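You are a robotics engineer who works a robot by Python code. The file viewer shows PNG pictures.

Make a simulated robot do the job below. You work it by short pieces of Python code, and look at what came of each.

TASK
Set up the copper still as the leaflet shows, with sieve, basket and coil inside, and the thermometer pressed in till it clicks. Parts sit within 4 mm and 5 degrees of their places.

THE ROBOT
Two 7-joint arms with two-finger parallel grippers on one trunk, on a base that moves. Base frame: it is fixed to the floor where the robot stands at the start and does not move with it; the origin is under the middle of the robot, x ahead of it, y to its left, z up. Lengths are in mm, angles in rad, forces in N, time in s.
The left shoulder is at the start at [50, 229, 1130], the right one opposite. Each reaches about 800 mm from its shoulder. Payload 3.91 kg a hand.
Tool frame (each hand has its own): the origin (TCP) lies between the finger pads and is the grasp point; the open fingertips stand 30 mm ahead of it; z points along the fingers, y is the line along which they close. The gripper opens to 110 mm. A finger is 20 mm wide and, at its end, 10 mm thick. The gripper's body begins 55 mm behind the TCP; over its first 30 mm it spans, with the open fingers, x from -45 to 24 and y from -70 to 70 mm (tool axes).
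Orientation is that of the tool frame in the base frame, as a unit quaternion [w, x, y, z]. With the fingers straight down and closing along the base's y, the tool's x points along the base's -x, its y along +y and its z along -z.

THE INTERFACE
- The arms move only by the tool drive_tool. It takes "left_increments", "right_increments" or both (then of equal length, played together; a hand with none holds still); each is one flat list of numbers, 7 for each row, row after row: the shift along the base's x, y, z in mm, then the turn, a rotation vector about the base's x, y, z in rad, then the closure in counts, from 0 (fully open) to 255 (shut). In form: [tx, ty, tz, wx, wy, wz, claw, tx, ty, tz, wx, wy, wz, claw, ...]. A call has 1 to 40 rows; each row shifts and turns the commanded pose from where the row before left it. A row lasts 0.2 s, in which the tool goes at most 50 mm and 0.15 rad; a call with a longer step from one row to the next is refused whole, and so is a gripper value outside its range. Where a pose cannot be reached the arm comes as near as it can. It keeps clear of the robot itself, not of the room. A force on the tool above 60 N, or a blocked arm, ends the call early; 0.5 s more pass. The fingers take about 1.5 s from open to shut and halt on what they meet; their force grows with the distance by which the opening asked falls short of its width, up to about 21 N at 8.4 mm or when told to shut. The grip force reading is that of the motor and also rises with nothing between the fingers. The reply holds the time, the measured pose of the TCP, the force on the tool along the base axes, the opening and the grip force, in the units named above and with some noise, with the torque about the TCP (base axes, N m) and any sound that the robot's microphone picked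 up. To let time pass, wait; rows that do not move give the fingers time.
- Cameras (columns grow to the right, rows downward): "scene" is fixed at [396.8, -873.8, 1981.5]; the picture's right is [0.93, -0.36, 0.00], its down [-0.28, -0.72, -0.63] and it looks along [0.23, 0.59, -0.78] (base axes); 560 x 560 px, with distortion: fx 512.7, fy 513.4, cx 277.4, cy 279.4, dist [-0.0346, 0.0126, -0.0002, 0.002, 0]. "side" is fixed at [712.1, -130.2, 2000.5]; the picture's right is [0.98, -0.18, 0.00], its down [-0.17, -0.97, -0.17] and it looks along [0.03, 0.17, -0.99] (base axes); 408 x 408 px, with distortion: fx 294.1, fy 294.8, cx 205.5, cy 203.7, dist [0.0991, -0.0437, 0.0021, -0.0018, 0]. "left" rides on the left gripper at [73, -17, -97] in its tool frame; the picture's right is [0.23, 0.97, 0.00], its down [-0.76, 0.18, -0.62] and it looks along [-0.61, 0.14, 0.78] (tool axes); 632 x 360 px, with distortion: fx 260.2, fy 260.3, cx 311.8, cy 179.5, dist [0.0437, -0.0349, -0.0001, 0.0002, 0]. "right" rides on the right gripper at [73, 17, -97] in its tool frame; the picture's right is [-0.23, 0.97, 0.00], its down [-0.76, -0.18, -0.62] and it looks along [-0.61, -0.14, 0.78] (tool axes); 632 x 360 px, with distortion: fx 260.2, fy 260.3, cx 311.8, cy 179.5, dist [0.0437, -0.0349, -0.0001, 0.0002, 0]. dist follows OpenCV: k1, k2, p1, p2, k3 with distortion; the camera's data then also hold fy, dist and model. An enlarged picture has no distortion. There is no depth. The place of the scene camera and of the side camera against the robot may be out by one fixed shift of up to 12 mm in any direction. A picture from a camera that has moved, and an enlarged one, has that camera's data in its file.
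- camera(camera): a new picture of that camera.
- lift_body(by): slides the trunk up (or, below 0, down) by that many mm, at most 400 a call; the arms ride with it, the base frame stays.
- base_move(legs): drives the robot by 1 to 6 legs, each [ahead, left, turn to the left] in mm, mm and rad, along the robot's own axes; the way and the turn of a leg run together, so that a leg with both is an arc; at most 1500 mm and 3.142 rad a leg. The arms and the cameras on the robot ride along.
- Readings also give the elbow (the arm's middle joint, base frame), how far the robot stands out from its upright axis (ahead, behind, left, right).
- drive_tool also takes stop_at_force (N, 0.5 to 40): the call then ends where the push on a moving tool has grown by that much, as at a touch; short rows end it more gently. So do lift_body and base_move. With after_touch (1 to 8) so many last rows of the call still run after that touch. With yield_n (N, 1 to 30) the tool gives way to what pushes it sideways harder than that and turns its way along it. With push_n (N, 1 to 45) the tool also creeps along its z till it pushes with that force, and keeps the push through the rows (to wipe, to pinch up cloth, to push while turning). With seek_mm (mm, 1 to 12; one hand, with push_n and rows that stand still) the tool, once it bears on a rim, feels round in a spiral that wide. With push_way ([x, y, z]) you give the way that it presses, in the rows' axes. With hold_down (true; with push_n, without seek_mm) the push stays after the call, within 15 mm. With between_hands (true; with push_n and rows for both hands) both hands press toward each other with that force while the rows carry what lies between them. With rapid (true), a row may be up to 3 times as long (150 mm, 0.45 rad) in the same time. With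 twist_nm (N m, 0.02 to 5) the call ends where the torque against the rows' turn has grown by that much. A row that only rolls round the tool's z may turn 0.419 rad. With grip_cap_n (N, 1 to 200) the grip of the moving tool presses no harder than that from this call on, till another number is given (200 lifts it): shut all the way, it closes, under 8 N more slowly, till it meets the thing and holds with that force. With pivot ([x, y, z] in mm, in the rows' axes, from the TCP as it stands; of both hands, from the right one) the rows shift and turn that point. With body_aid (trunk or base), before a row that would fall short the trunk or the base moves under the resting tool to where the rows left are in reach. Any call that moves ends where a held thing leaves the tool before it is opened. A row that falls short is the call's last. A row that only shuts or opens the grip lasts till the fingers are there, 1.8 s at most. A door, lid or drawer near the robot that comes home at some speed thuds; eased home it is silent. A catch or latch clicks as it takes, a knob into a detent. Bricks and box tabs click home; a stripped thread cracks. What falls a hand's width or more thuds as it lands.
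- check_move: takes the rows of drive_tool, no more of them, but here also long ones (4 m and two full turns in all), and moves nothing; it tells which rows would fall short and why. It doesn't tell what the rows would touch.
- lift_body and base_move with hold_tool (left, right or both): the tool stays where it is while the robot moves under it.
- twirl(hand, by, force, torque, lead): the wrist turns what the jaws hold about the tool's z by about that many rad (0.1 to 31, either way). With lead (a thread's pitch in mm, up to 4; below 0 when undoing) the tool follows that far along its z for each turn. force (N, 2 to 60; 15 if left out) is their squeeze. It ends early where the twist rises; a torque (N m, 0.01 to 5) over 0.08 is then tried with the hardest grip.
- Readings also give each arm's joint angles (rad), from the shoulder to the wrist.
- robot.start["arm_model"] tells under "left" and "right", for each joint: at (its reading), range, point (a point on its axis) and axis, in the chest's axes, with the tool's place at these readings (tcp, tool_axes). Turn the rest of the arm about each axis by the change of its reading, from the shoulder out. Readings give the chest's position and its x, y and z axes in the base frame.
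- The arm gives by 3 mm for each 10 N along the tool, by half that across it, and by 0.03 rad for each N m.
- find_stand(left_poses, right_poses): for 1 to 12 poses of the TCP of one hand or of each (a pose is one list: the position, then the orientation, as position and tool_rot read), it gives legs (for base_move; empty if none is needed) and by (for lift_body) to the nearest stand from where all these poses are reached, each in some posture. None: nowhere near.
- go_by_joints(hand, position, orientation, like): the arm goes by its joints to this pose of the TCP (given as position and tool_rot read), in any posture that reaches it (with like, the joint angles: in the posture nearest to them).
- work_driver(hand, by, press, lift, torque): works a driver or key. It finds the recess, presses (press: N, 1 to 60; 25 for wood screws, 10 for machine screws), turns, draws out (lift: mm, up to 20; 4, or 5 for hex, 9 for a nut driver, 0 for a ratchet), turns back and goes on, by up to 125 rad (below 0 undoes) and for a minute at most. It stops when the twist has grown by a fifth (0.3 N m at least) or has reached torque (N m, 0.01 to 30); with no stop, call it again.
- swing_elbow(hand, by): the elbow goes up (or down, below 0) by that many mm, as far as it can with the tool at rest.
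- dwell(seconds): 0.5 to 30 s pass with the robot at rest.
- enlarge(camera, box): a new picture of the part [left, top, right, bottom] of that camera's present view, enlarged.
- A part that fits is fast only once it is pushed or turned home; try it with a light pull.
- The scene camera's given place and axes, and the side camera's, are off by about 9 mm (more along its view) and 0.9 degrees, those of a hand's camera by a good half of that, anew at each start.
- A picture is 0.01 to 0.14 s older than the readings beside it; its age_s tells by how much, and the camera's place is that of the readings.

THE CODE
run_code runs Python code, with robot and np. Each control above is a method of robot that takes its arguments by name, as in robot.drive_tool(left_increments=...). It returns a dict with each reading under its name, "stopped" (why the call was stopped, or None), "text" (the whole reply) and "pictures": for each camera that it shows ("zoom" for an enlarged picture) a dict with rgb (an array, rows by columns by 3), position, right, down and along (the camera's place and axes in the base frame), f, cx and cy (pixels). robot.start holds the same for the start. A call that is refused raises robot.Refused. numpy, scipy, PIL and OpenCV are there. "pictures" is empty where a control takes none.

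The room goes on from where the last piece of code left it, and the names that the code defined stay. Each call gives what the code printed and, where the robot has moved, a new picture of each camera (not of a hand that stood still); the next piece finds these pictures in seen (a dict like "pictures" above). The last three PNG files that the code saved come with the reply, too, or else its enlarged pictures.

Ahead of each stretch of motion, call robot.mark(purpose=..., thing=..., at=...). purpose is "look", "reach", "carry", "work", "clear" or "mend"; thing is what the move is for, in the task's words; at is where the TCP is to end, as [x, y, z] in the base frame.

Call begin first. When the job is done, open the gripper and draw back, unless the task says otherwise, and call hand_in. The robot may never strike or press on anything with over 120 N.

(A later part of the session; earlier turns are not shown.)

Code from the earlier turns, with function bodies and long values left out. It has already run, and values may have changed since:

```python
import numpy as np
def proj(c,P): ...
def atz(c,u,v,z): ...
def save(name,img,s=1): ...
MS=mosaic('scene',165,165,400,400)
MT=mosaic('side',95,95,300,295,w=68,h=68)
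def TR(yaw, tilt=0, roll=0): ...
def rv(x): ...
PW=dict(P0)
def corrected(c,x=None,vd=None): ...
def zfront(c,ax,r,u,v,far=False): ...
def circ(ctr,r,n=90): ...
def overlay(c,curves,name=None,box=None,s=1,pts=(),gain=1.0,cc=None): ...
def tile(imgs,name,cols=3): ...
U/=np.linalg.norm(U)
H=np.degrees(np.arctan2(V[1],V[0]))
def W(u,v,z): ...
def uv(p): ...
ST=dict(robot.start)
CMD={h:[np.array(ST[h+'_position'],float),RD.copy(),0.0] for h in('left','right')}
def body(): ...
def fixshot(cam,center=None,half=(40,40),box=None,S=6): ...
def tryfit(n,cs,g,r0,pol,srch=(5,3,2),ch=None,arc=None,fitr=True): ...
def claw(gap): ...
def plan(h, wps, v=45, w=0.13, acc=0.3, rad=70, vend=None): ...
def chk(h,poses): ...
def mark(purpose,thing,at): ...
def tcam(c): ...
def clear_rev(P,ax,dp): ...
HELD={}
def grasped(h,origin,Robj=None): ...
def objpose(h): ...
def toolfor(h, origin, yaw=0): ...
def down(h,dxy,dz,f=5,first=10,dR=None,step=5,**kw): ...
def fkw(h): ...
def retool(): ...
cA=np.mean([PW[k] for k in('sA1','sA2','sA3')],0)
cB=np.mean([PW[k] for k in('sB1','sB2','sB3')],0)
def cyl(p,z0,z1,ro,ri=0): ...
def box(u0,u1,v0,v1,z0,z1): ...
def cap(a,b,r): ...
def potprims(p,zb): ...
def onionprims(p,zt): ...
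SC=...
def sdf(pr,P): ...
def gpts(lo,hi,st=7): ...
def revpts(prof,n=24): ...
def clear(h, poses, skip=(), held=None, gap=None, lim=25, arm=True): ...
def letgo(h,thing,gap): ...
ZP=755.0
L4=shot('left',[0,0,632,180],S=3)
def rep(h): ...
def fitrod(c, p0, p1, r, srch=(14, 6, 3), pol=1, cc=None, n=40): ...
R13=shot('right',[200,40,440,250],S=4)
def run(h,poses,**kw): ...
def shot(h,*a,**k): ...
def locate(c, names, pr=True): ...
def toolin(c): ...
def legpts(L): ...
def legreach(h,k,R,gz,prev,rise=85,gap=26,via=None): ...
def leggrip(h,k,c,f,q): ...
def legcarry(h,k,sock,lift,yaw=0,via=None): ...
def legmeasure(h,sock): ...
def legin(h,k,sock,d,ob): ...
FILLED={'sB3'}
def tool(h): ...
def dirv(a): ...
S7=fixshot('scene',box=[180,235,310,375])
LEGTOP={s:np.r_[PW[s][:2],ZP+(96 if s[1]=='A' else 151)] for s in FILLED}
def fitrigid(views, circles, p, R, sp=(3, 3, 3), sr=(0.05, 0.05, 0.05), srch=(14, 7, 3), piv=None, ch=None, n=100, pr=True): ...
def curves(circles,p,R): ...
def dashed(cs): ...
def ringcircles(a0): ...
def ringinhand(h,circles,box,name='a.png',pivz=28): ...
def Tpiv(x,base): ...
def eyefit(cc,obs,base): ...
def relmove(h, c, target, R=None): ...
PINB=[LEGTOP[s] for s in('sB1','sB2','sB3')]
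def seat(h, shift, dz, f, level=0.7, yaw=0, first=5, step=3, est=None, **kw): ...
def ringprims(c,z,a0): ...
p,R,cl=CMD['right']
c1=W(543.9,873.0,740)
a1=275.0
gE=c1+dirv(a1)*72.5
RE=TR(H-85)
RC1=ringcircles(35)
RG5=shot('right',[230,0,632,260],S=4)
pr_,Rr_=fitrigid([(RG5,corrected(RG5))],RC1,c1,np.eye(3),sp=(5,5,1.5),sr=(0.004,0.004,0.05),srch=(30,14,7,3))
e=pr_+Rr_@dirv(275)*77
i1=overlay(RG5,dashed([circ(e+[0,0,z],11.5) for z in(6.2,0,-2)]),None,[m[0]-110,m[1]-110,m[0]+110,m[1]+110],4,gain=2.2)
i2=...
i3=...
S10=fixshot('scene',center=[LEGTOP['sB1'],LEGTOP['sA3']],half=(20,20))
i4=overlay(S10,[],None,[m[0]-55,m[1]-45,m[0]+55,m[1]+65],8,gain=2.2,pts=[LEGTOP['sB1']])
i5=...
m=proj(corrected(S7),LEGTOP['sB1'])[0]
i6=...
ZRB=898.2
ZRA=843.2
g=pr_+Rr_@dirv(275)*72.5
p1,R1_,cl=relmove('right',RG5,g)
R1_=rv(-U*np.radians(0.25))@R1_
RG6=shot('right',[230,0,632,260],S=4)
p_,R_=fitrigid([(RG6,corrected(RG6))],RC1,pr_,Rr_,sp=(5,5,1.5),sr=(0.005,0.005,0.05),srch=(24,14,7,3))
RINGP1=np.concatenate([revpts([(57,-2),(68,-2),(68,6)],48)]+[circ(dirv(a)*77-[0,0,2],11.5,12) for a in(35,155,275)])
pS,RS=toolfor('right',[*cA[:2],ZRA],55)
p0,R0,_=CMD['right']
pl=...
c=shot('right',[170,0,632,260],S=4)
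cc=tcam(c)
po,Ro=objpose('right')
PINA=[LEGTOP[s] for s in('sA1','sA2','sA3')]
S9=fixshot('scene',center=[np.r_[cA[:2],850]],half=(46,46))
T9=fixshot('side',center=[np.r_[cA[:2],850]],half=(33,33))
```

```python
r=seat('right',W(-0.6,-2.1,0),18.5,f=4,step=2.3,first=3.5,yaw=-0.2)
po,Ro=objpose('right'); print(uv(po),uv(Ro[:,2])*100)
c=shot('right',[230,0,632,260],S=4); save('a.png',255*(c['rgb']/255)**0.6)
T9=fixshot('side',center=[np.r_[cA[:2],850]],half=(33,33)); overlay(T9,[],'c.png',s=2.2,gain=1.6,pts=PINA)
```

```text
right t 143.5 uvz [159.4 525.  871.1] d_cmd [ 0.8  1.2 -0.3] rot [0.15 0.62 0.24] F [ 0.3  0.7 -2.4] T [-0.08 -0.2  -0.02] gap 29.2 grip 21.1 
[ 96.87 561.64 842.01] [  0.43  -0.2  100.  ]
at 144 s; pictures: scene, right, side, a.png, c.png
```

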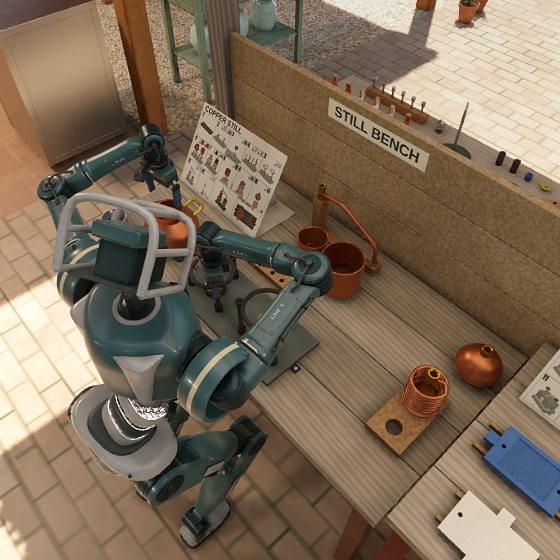

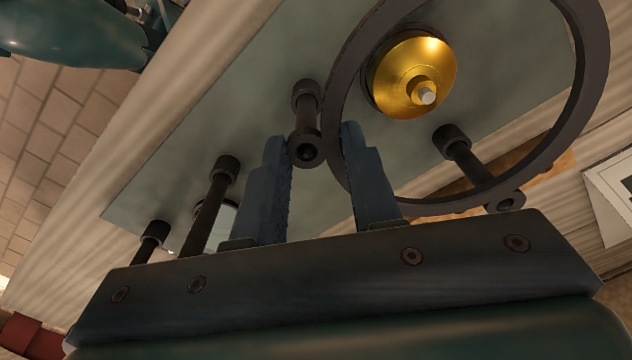

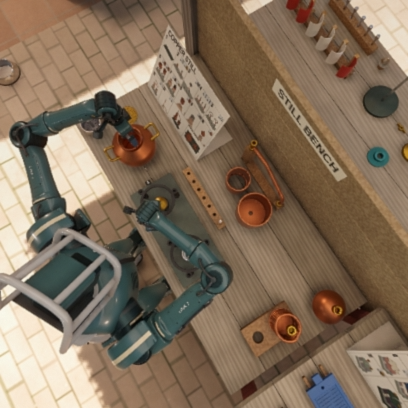

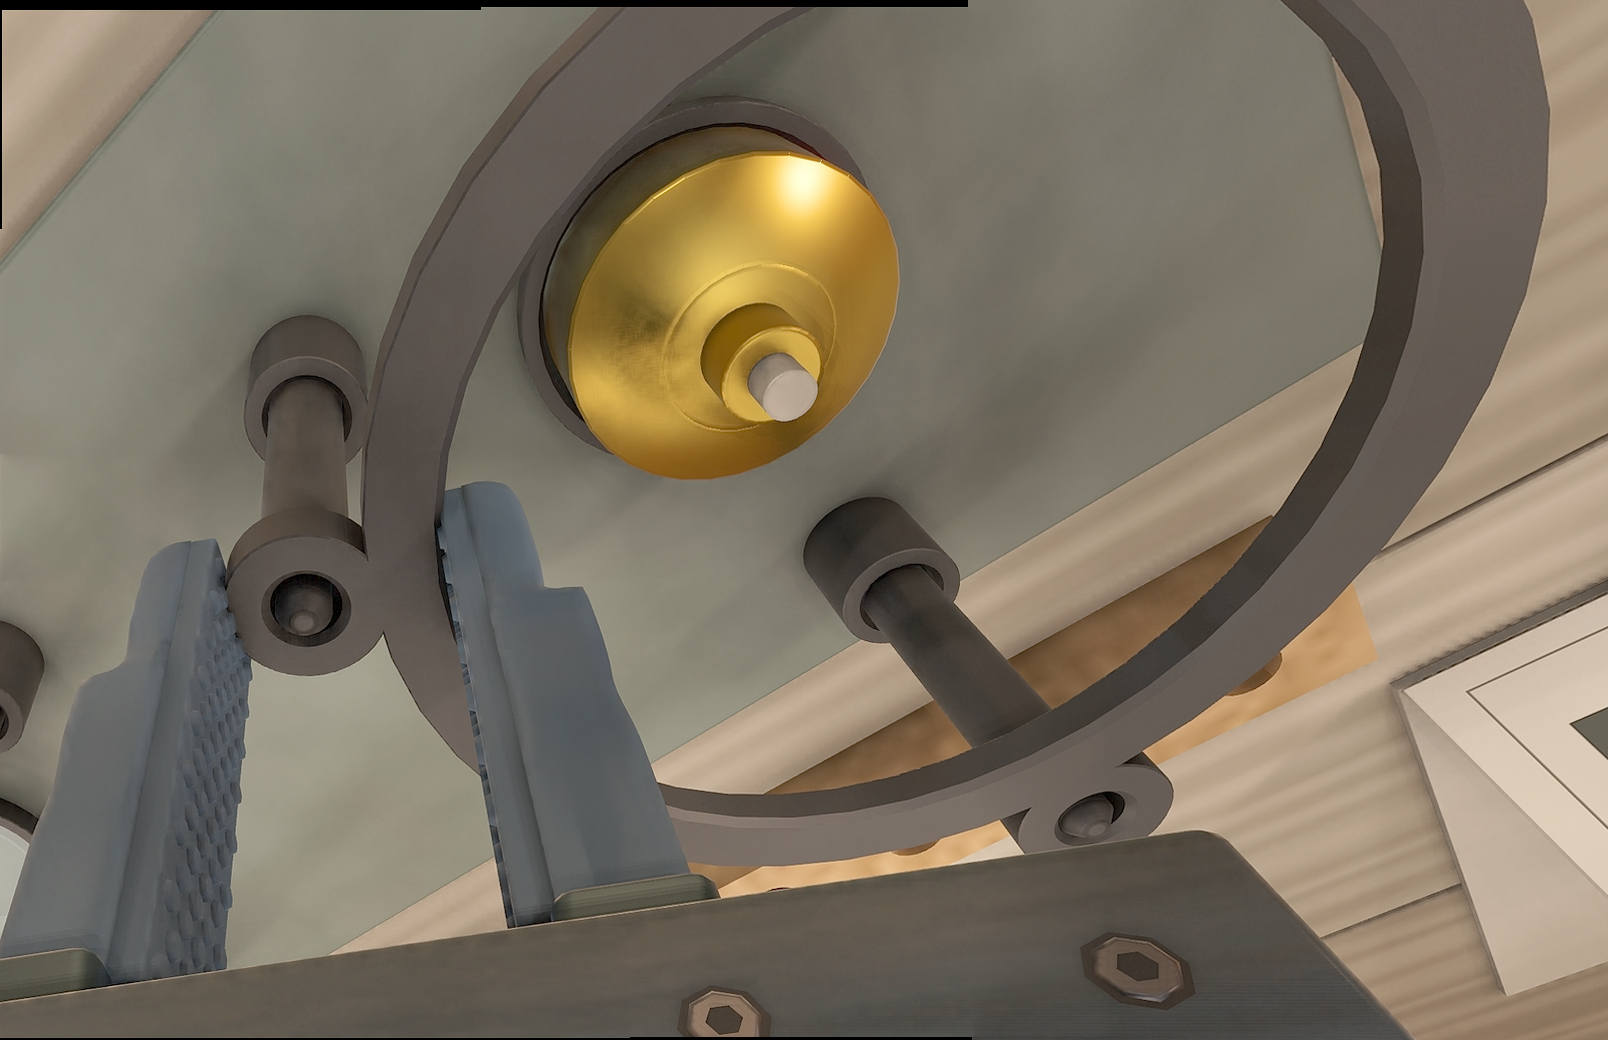

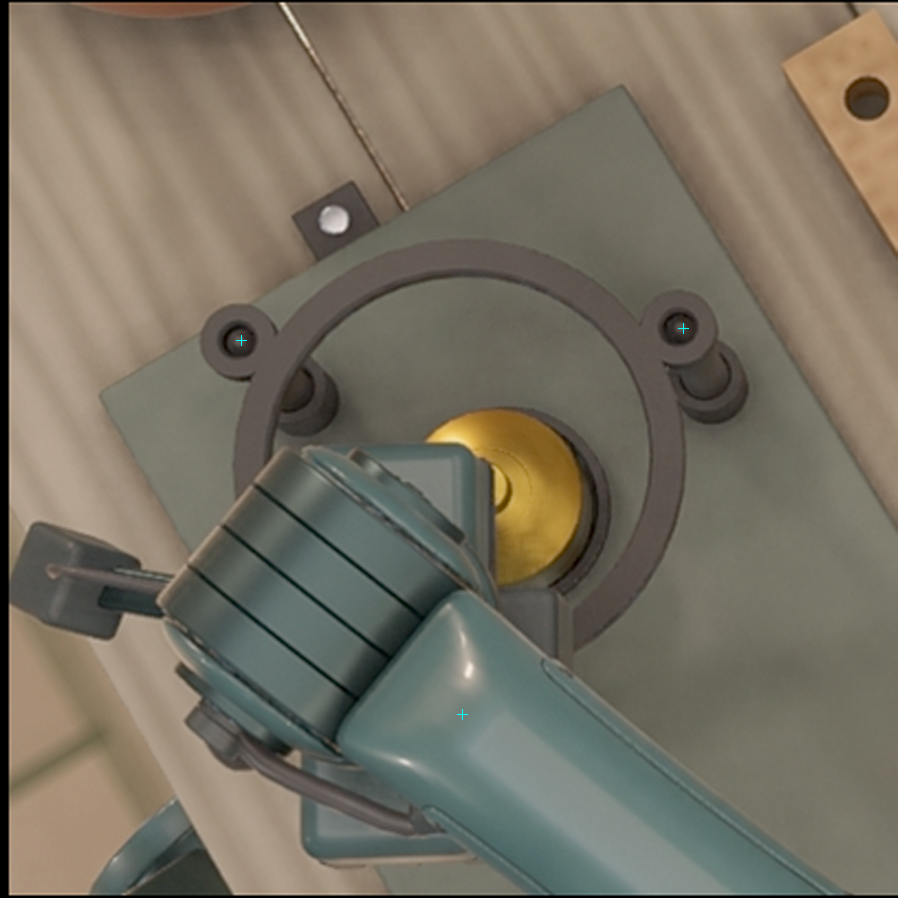

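```python
ZT=739.0; ZP=755.0
SC['ringA']=ringprims(cA,ZRA,90)
cd=PW['cond'].copy(); aC=205.; RCd=TR(H+aC-180); gC=cd+dirv(aC)*64; gC[2]=863.5-42
p0,R0,c0=CMD['right']; CMD['right'][2]=claw(46)
pl=plan('right',[(p0+[0,0,95],R0,None,45),(gC+W(-15,-45,160),RCd,claw(30),60),(gC+[0,0,88],None,None)])
clear('right',pl+[(gC,RCd,claw(30))]); CMD['right'][2]=c0; print(chk('right',pl+[(gC,RCd,claw(30))]))
letgo('right','ring',46); mark('reach','cooler can',gC); run('right',pl,settle=2)
c=shot('right',[0,0,420,260],S=4); fits=[]
tryfit('cond',(c,),cd,62,1,srch=(14,6,3)); tryfit('condo',(c,),cd,66,-1,srch=(14,6,3))
CC=[([0,0,0],62,1,None),([0,0,0],66,-1,None),([0,0,-112],62,0,[(110,250)]),([0,0,-112],8.5,0,None)]
overlay(c,dashed(curves(CC,cd,np.eye(3))+[circ(cd-[0,0,116],66)]),'a.png',gain=1.5)
print('can bottom',zfront(MS,cd,66,1050,804),'floor',[uv(atz(corrected(MT),932,708,z)) for z in(745,752,760)])
T9=fixshot('side',center=[np.r_[cA[:2],850],np.r_[cB[:2],900]],half=(28,28)); overlay(T9,dashed([circ(np.r_[cA[:2],849],68),circ(np.r_[cB[:2],904],68)]),'c.png',s=1.8,gain=1.6,pts=PINA+PINB)
```

```text
clear: fing-ringA 8.3@0.0, fing-l3 12.8@0.0, fing-cond 12.8@1.0, body-cond 14.5@1.0, fing-col 23.7@1.0
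   rows 15 q end [ 1.57  0.13 -1.63  0.82 -1.53  1.53 -2.76] q7 -2.78 -0.7 elbow [ 476.  622. 1023.]
every row is in reach
right t 144.1 uvz [159.3 524.8 871.2] d_cmd [ 0.7  1.  -0.2] rot [0.15 0.62 0.24] F [-0.1  1.3  0.1] T [-0.03  0.02  0.  ] gap 46.2 grip 0.1 
right t 147.4 uvz [269.9 840.4 908.1] d_cmd [ 0.2 -0.7 -1.4] rot [-0.35  0.22  0.07] F [ 0.9 -0.7 -0.1] T [ 0.01 -0.   -0.03] gap 29.7 grip 0.0 
cond right R147.4 [328.94 867.07 863.82] 61.88 0.56
condo right R147.4 [328.98 867.64 863.82] 65.6 0.56
can bottom 750.9 floor [array([327.24, 869.61, 745.  ]), array([327.49, 868.18, 752.  ]), array([327.78, 866.56, 760.  ])]
at 147 s; pictures: scene, right, side, a.png, c.png
```

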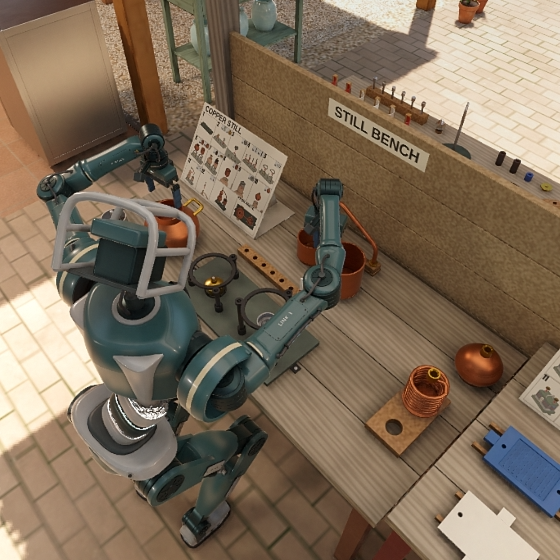

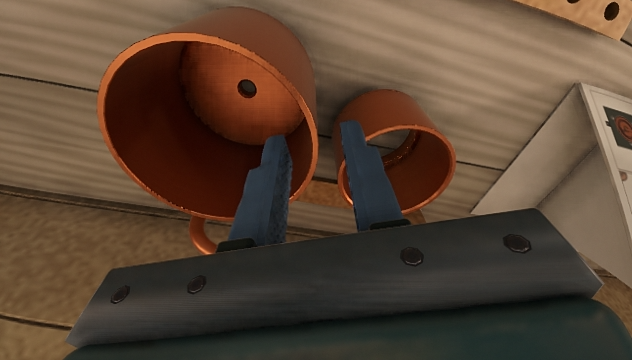

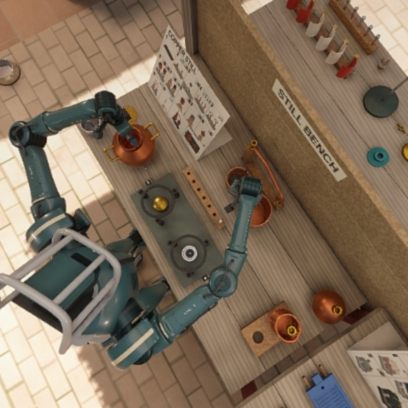

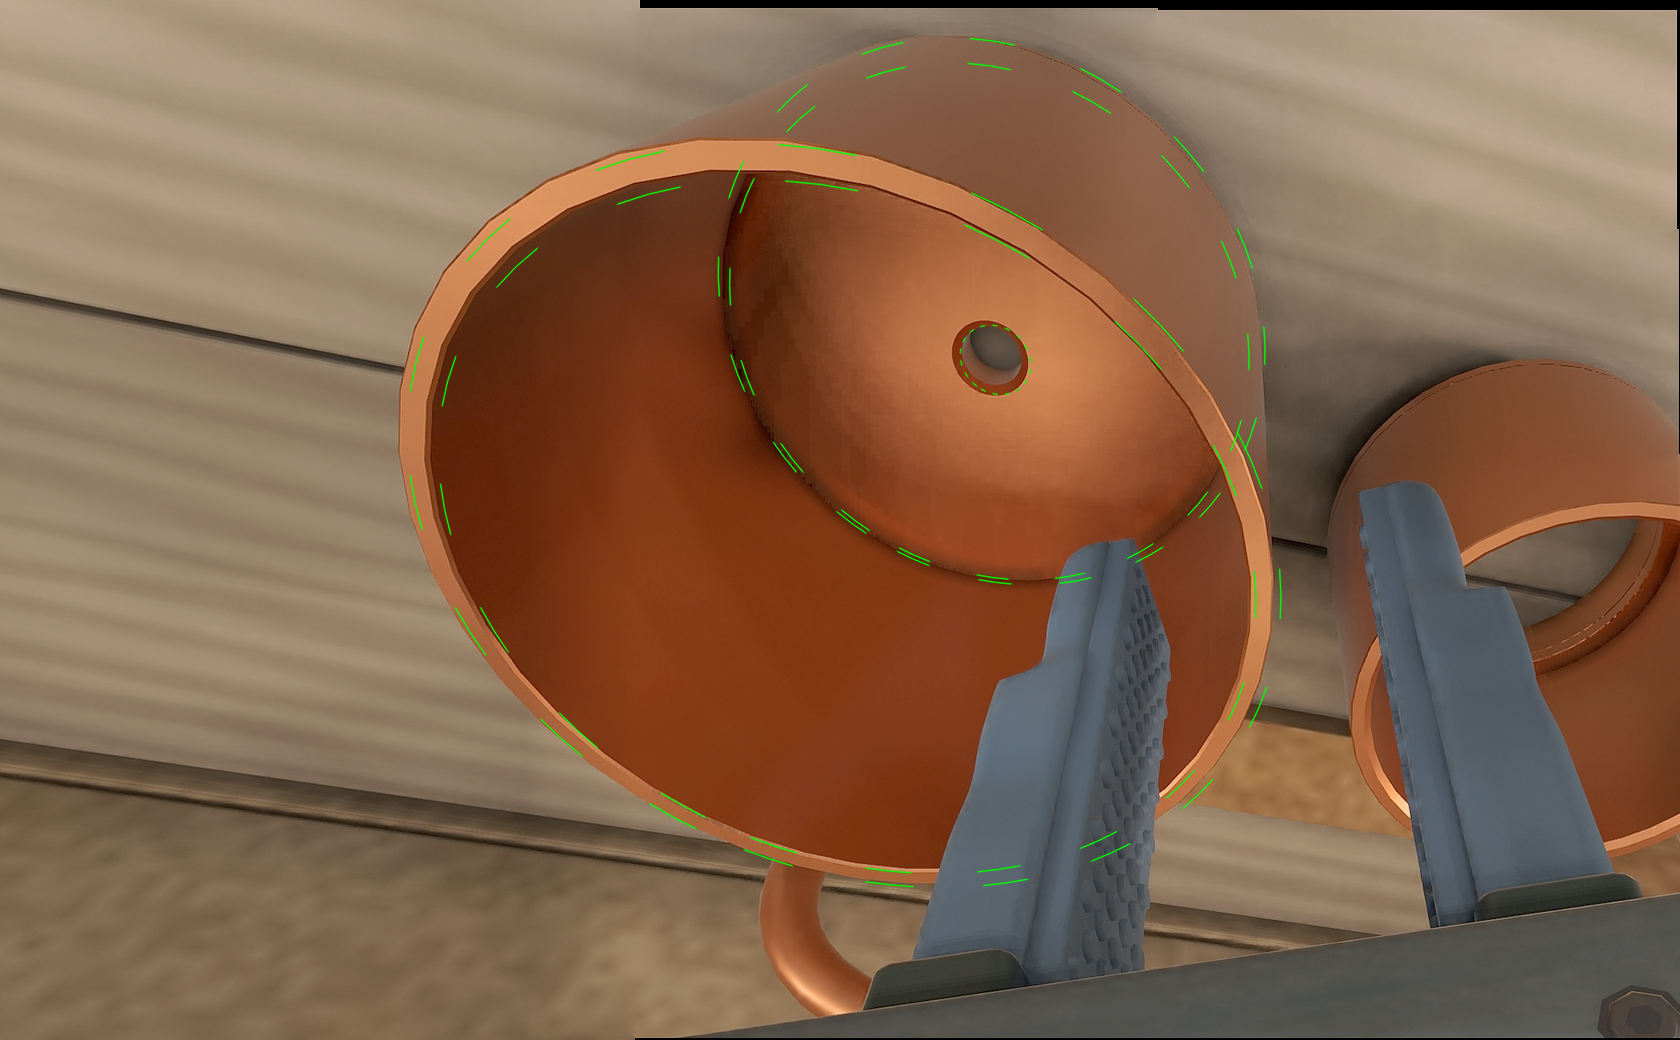

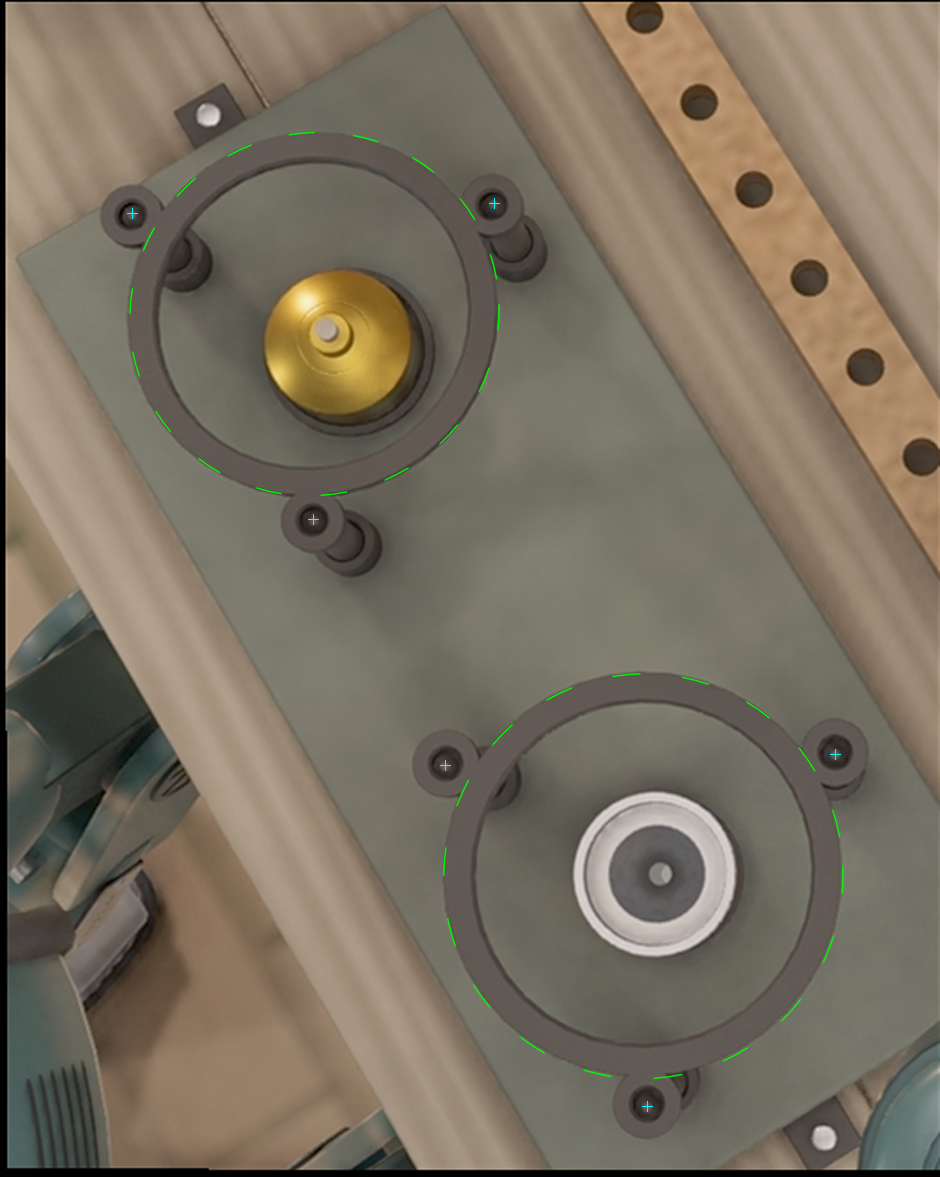

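```python
cdh=W(329.0,867.4,863.8); g=cdh+dirv(aC)*63.5; g[2]=821.5
p1,R1_,cl=relmove('right',c,g); R1_=rv(U*np.radians(0.2))@R1_
run('right',plan('right',[(p1+[0,0,50],R1_,claw(24)),(p1,None,None)],v=28)+[(p1,R1_,claw(24)),(p1,R1_,255)],grip_cap_n=200)
CC=[([0,0,0],62,1,None),([0,0,0],65.6,-1,None),([0,0,-112],9.6,1,None),([0,0,-114],65.6,0,[(-50,50)])]
c=shot('right',[0,0,420,330],S=4)
p_,R_=fitrigid([(c,corrected(c))],CC,cdh,np.eye(3),sp=(2,2,1.5),sr=(0.004,0.004,0.01),srch=(24,14,7,3)); grasped('right',p_,R_); SC.pop('cond'); print(uv(p_))
overlay(c,dashed(curves(CC,p_,R_)),'b.png',gain=1.5,s=0.7)
pS,RS=toolfor('right',[*cB[:2],863.8+154],-10); mark('carry','cooler can',pS)
p0,R0,_=CMD['right']
run('right',plan('right',[(p0+[0,0,45],None,None)],v=22),settle=2)
c=shot('right',[0,0,420,330],S=4); cc=tcam(c)
HELD['right']=fitrigid([(c,cc)],CC,*HELD['right'],sp=(1,1,1.5),sr=(0.05,0.05,0.01),srch=(30,14,7,3),piv=[0,0,0]); print(HELD['right'][0],HELD['right'][1][:,2]*100)
overlay(c,dashed(curves(CC,*HELD['right'])),'a.png',gain=1.5,cc=cc,s=0.9)
```

```text
right t 149.7 uvz [270.6 842.  821.7] d_cmd [-0.4  1.3 -1.1] rot [-0.31 -0.    0.07] F [-2.  -0.2  1.3] T [-0.01 -0.15  0.04] gap 4.4 grip 21.1 
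fit shift [1.25 0.2  0.07] turn [ 0.05 -0.02 -0.  ] inl [0.28, 0.1, 0.0, 0.48]
in tool [  0.54 -64.05 -42.35]
[329.27 868.64 863.87]
right t 151.2 uvz [271.8 842.4 866.8] d_cmd [ 0.7  1.7 -1. ] rot [-0.33  0.45  0.07] F [-0.4 -0.  -5.4] T [-0.15  0.3   0.  ] gap 4.4 grip 21.0 
fit shift [ 0.11  0.35 -0.25] turn [-0.35  0.09  0.04] inl [0.24, 0.16, 0.0, 0.87]
[  0.64 -63.95 -42.2 ] [  -0.11   -0.45 -100.  ]
at 151 s; pictures: scene, right, side, b.png, a.png
```

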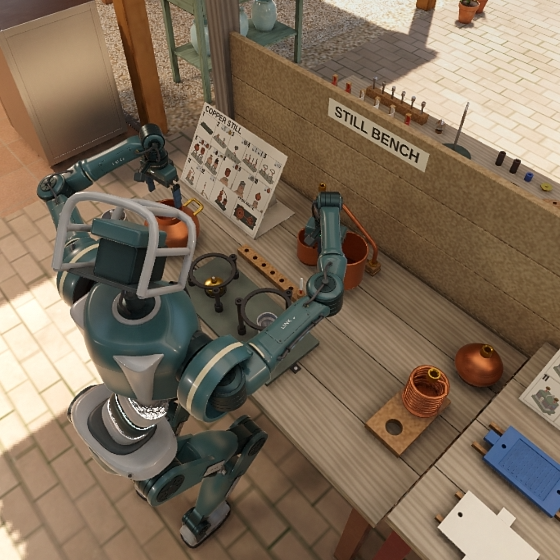

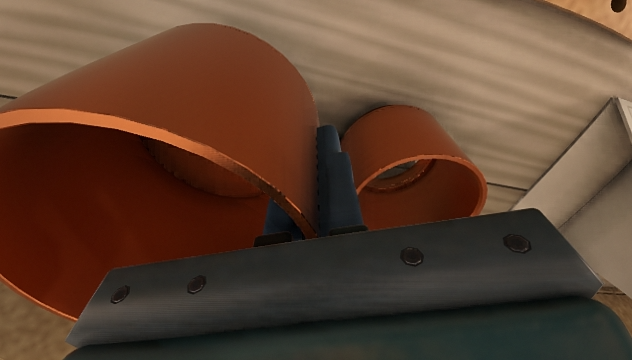

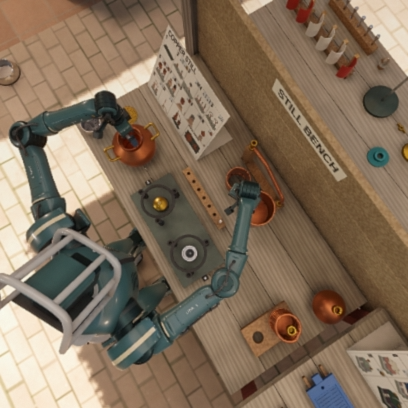

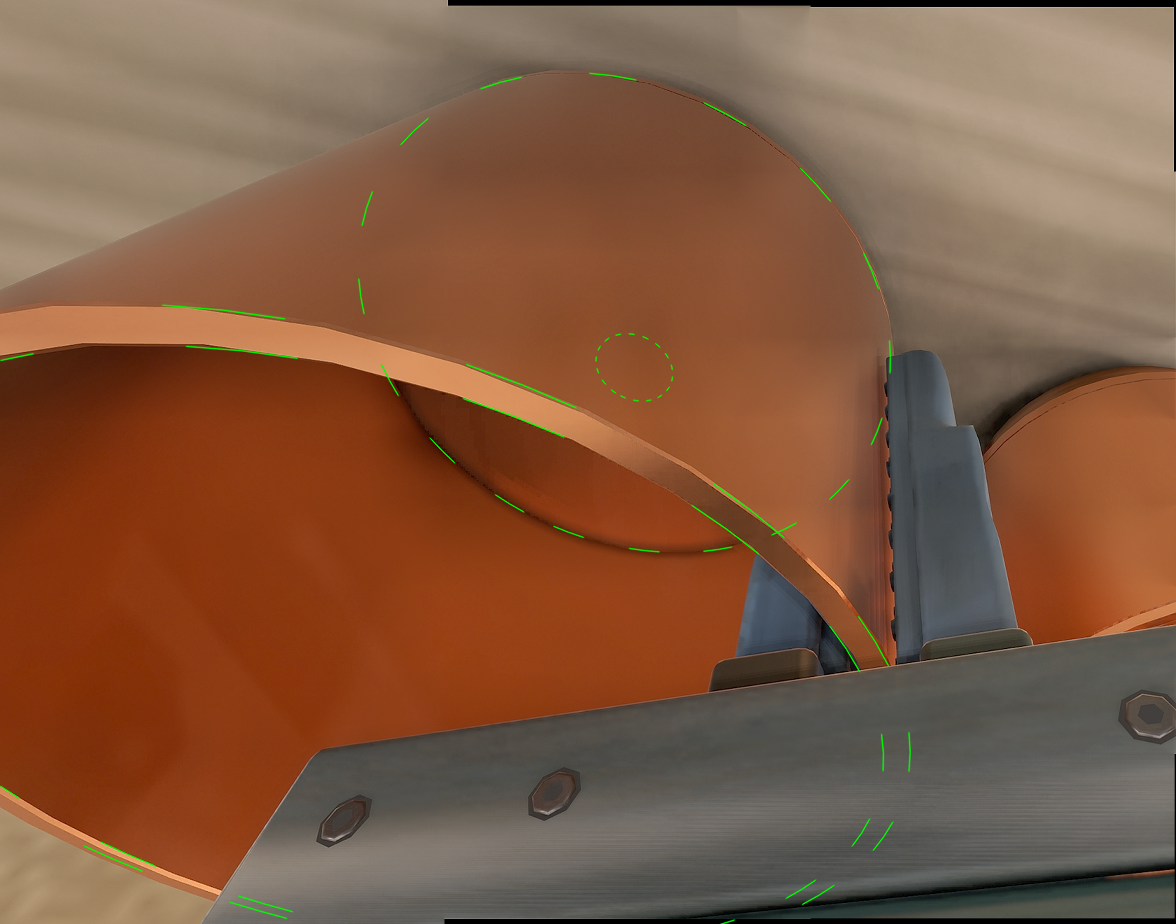

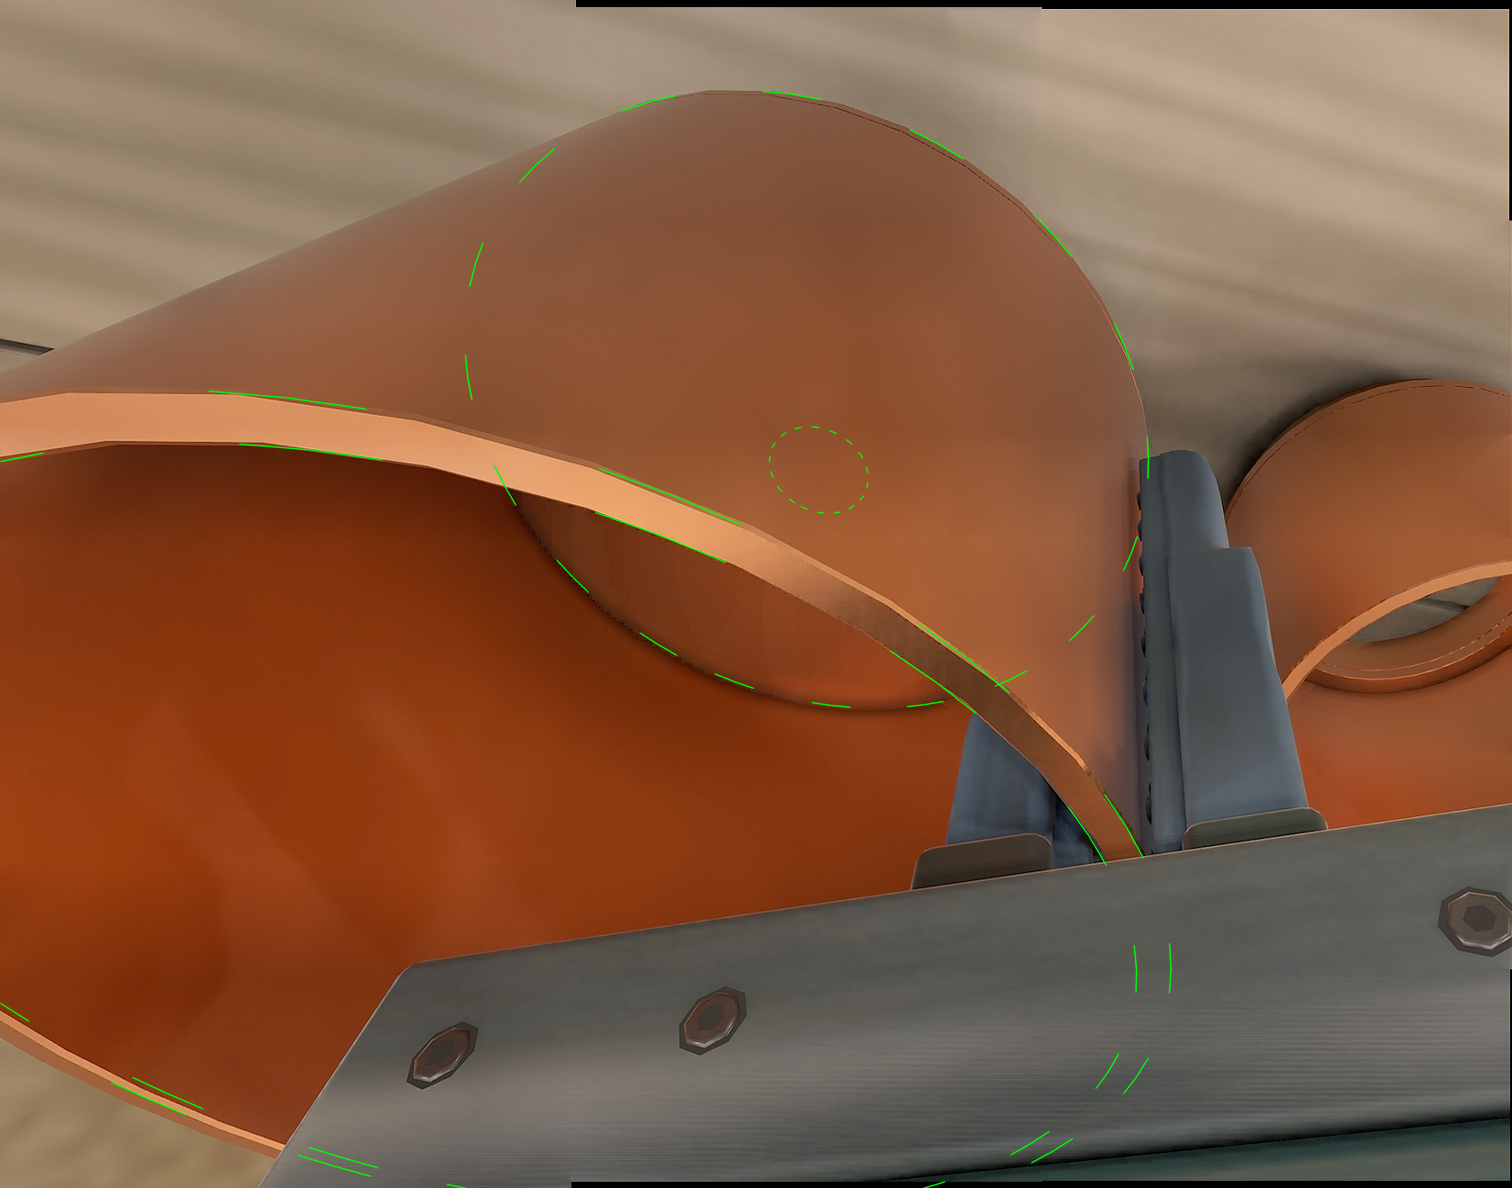

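```python
CANP=revpts([(65.6,0),(65.6,-40),(65.6,-80),(65.6,-114),(56,-125),(30,-125),(0,-125)],36)
pS,RS=toolfor('right',[*cB[:2],863.8+154],-10); p0,R0,_=CMD['right']
pl=plan('right',[(p0+W(0,-10,150),None,None,70),(pS+W(0,45,50),RS,None,35),(pS+[0,0,24],None,None)],v=40,w=0.11)
clear('right',pl,held=CANP,gap=5); run('right',pl,settle=2); body()
c=shot('right',[0,0,632,330],S=3); cc=tcam(c)
HELD['right']=fitrigid([(c,cc)],CC,*HELD['right'],sp=(1,1,1.5),sr=(0.02,0.02,0.01),srch=(10,5,3),piv=[0,0,0])
po,Ro=objpose('right'); foot=po-Ro[:,2]*120; print(uv(po),uv(Ro[:,2])*100,'foot',uv(foot),'target',uv(cB))
RB_=[circ(np.r_[cB[:2],904.3],68)]+[circ(np.r_[PW[s][:2],904.3],11.5) for s in('sB1','sB2','sB3')]+[circ(np.r_[PW[s][:2],849.3],11.5) for s in('sA1','sA2','sA3')]
overlay(c,dashed(curves(CC,po,Ro)+RB_),'a.png',gain=1.5)
S9=fixshot('scene',center=[np.r_[cB[:2],900],np.r_[cB[:2],1040]],half=(42,35)); overlay(S9,dashed(curves(CC,po,Ro)+RB_),'b.png',s=1.7,gain=1.4)
T9=fixshot('side',center=[np.r_[cB[:2],950]],half=(33,33)); overlay(T9,dashed(curves(CC,po,Ro)+RB_),'c.png',s=2.2,gain=1.4)
```

```text
clear: held-ringB 12.6@1.0, held-l5 17.1@0.96, held-l6 18.0@1.0, held-l4 18.0@1.0
   rows 13 q end [ 1.93  0.42 -1.37  2.02 -1.12  1.74 -1.61] q7 -2.75 -1.61 elbow [ 566.  596. 1132.]
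right t 154.4 uvz [277.  548.  998.3] d_cmd [ 1.2  1.3 -1. ] rot [-0.12  0.34  0.13] F [ 0.6 -0.4 -4.2] T [-0.11  0.31  0.01] gap 4.4 grip 20.5 
base uv [272.9 231.1] hd 7.6 chest z 1025.5 elbows [-261.  322. 1053.] [ 574.  584. 1152.] qL [1.775, 1.262, -1.435, 1.747, -1.445, 1.881, -2.621] qR [2.019, 0.44, -1.461, 2.011, -1.07, 1.656, -1.66]
fit shift [ 0.16  0.1  -0.41] turn [ 0.11 -0.07  0.06] inl [0.33, 0.04, 0.02, 0.9]
[ 338.61  563.86 1040.94] [  0.47   0.06 100.  ] foot [338.05 563.79 920.95] target [337.46 562.74 777.97]
at 154 s; pictures: scene, right, side, a.png, b.png, c.png
```

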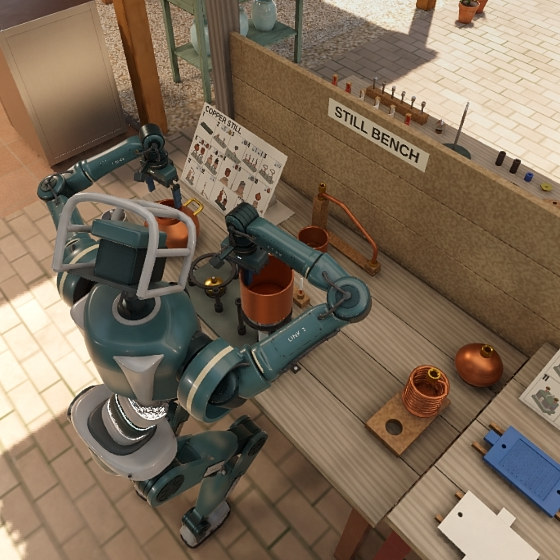

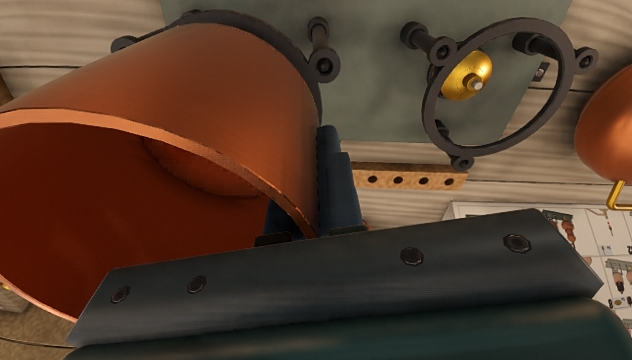

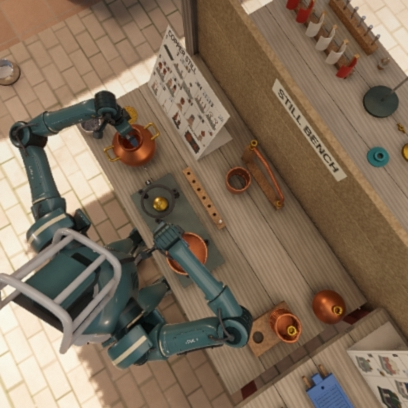

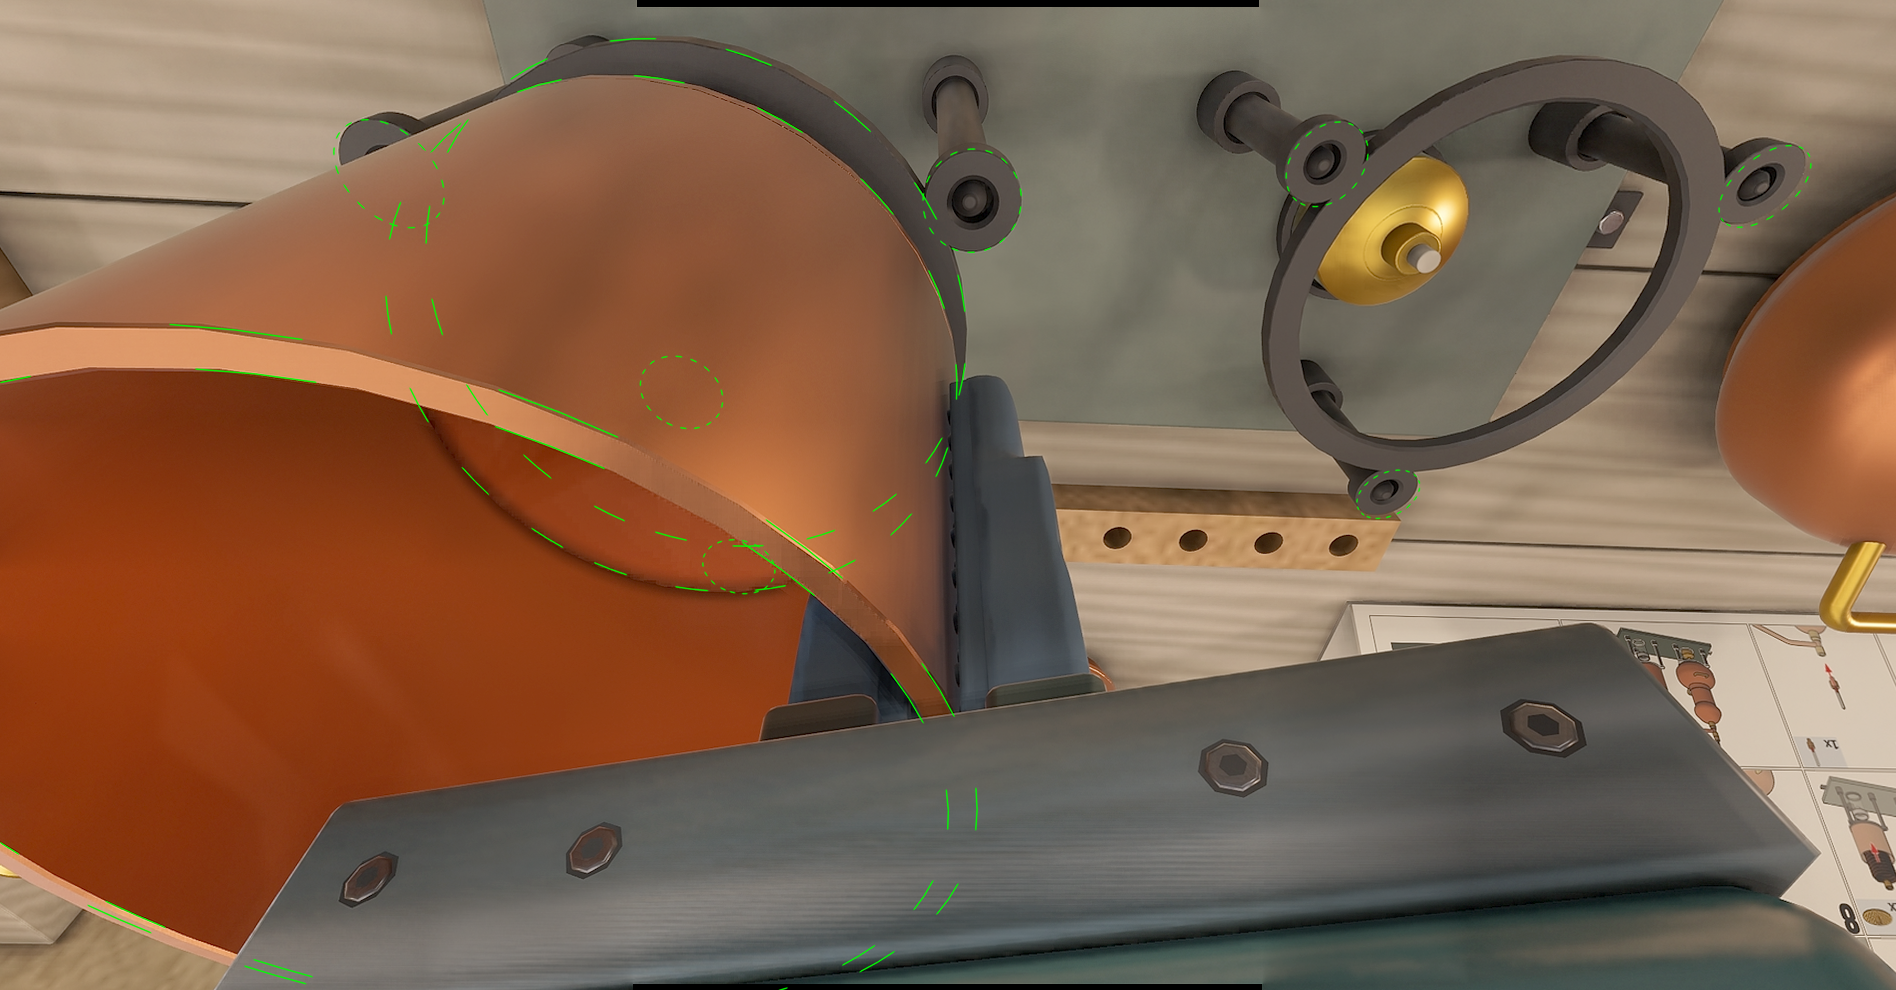

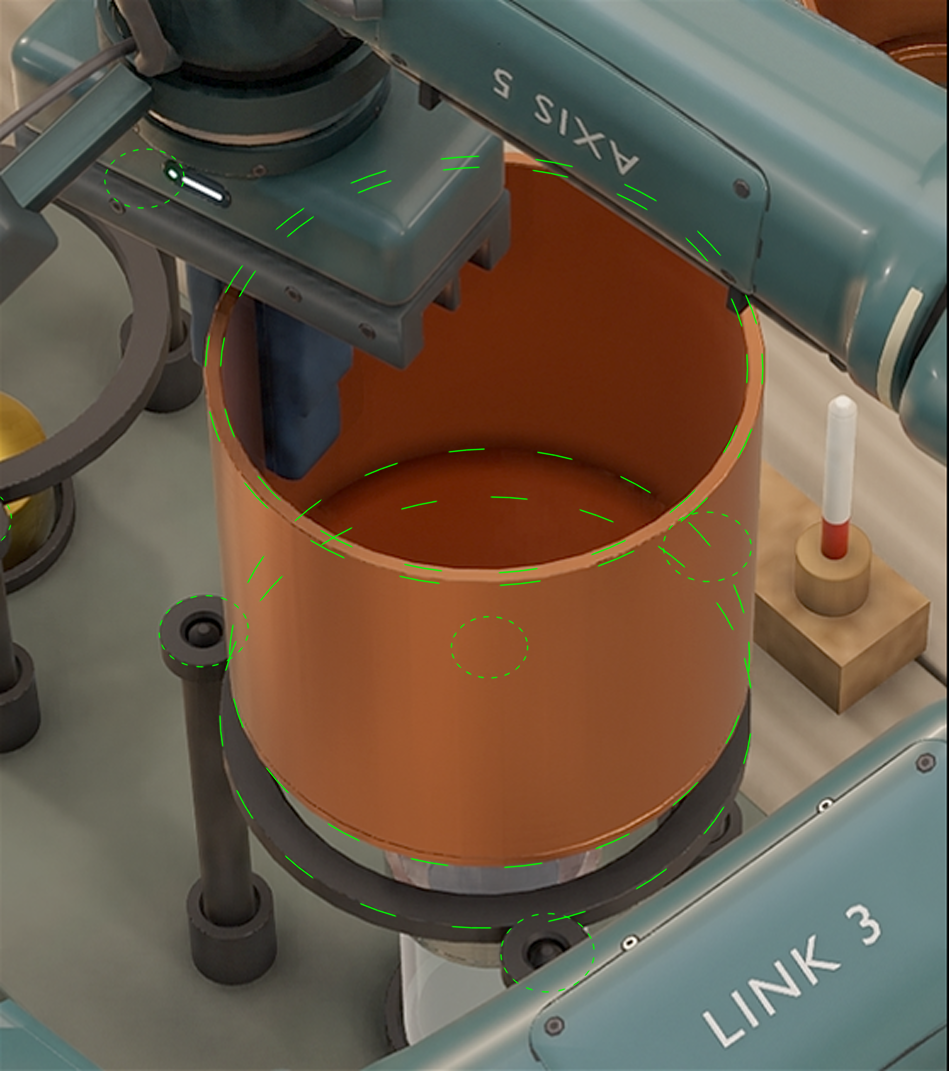

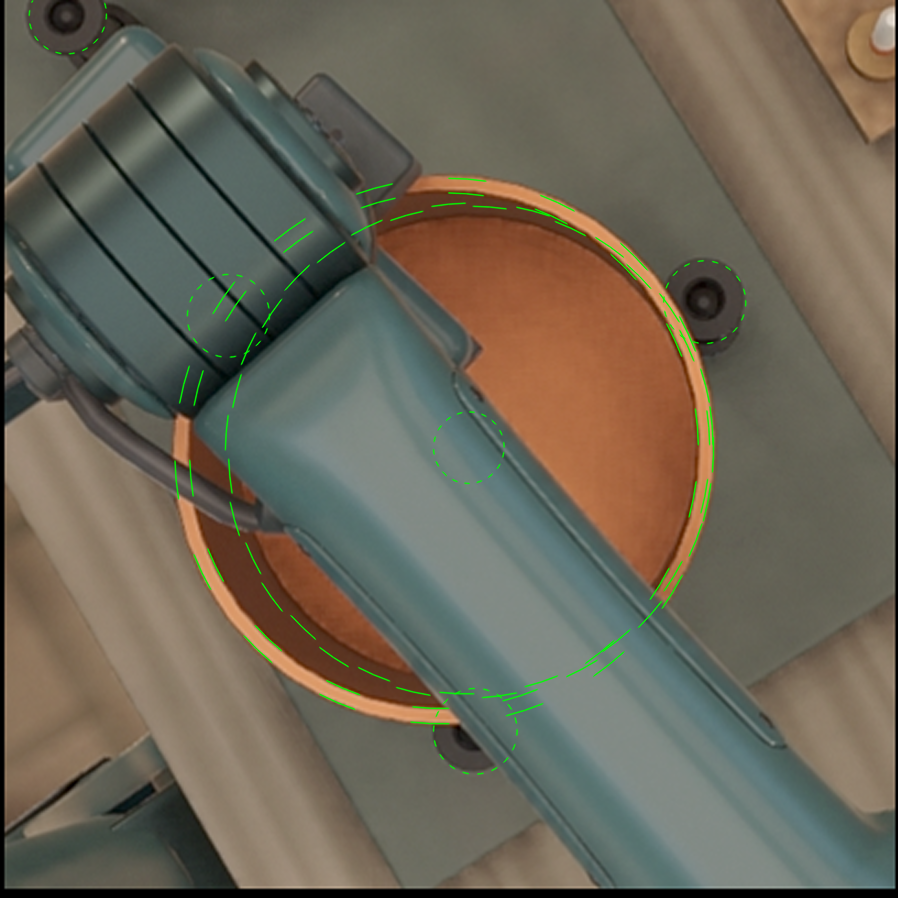

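```python
r=seat('right',W(-0.8,-1.1,0),27,f=6,step=3,est=(foot,Ro))
po,Ro=objpose('right'); print(uv(po),uv(Ro[:,2])*100,'shoulder',po[2]-114)
S9=fixshot('scene',center=[np.r_[cB[:2],900],np.r_[cB[:2],1020]],half=(42,35)); overlay(S9,[],'b.png',s=1.7,gain=1.4)
```

```text
right t 157.2 uvz [275.8 545.3 977.3] d_cmd [ 1.1 -0.3  5.2] rot [-0.39  0.32  0.13] F [-0.5 -1.2 -2.7] T [0.02 0.25 0.03] gap 4.4 grip 21.5 STOP
    stopped in row 10 (right hand): the force on the tool changed by as much as was asked
[ 337.32  561.64 1019.85] [  0.08   0.39 100.  ] shoulder 905.8471652907355
at 157 s; pictures: scene, right, side, b.png
```

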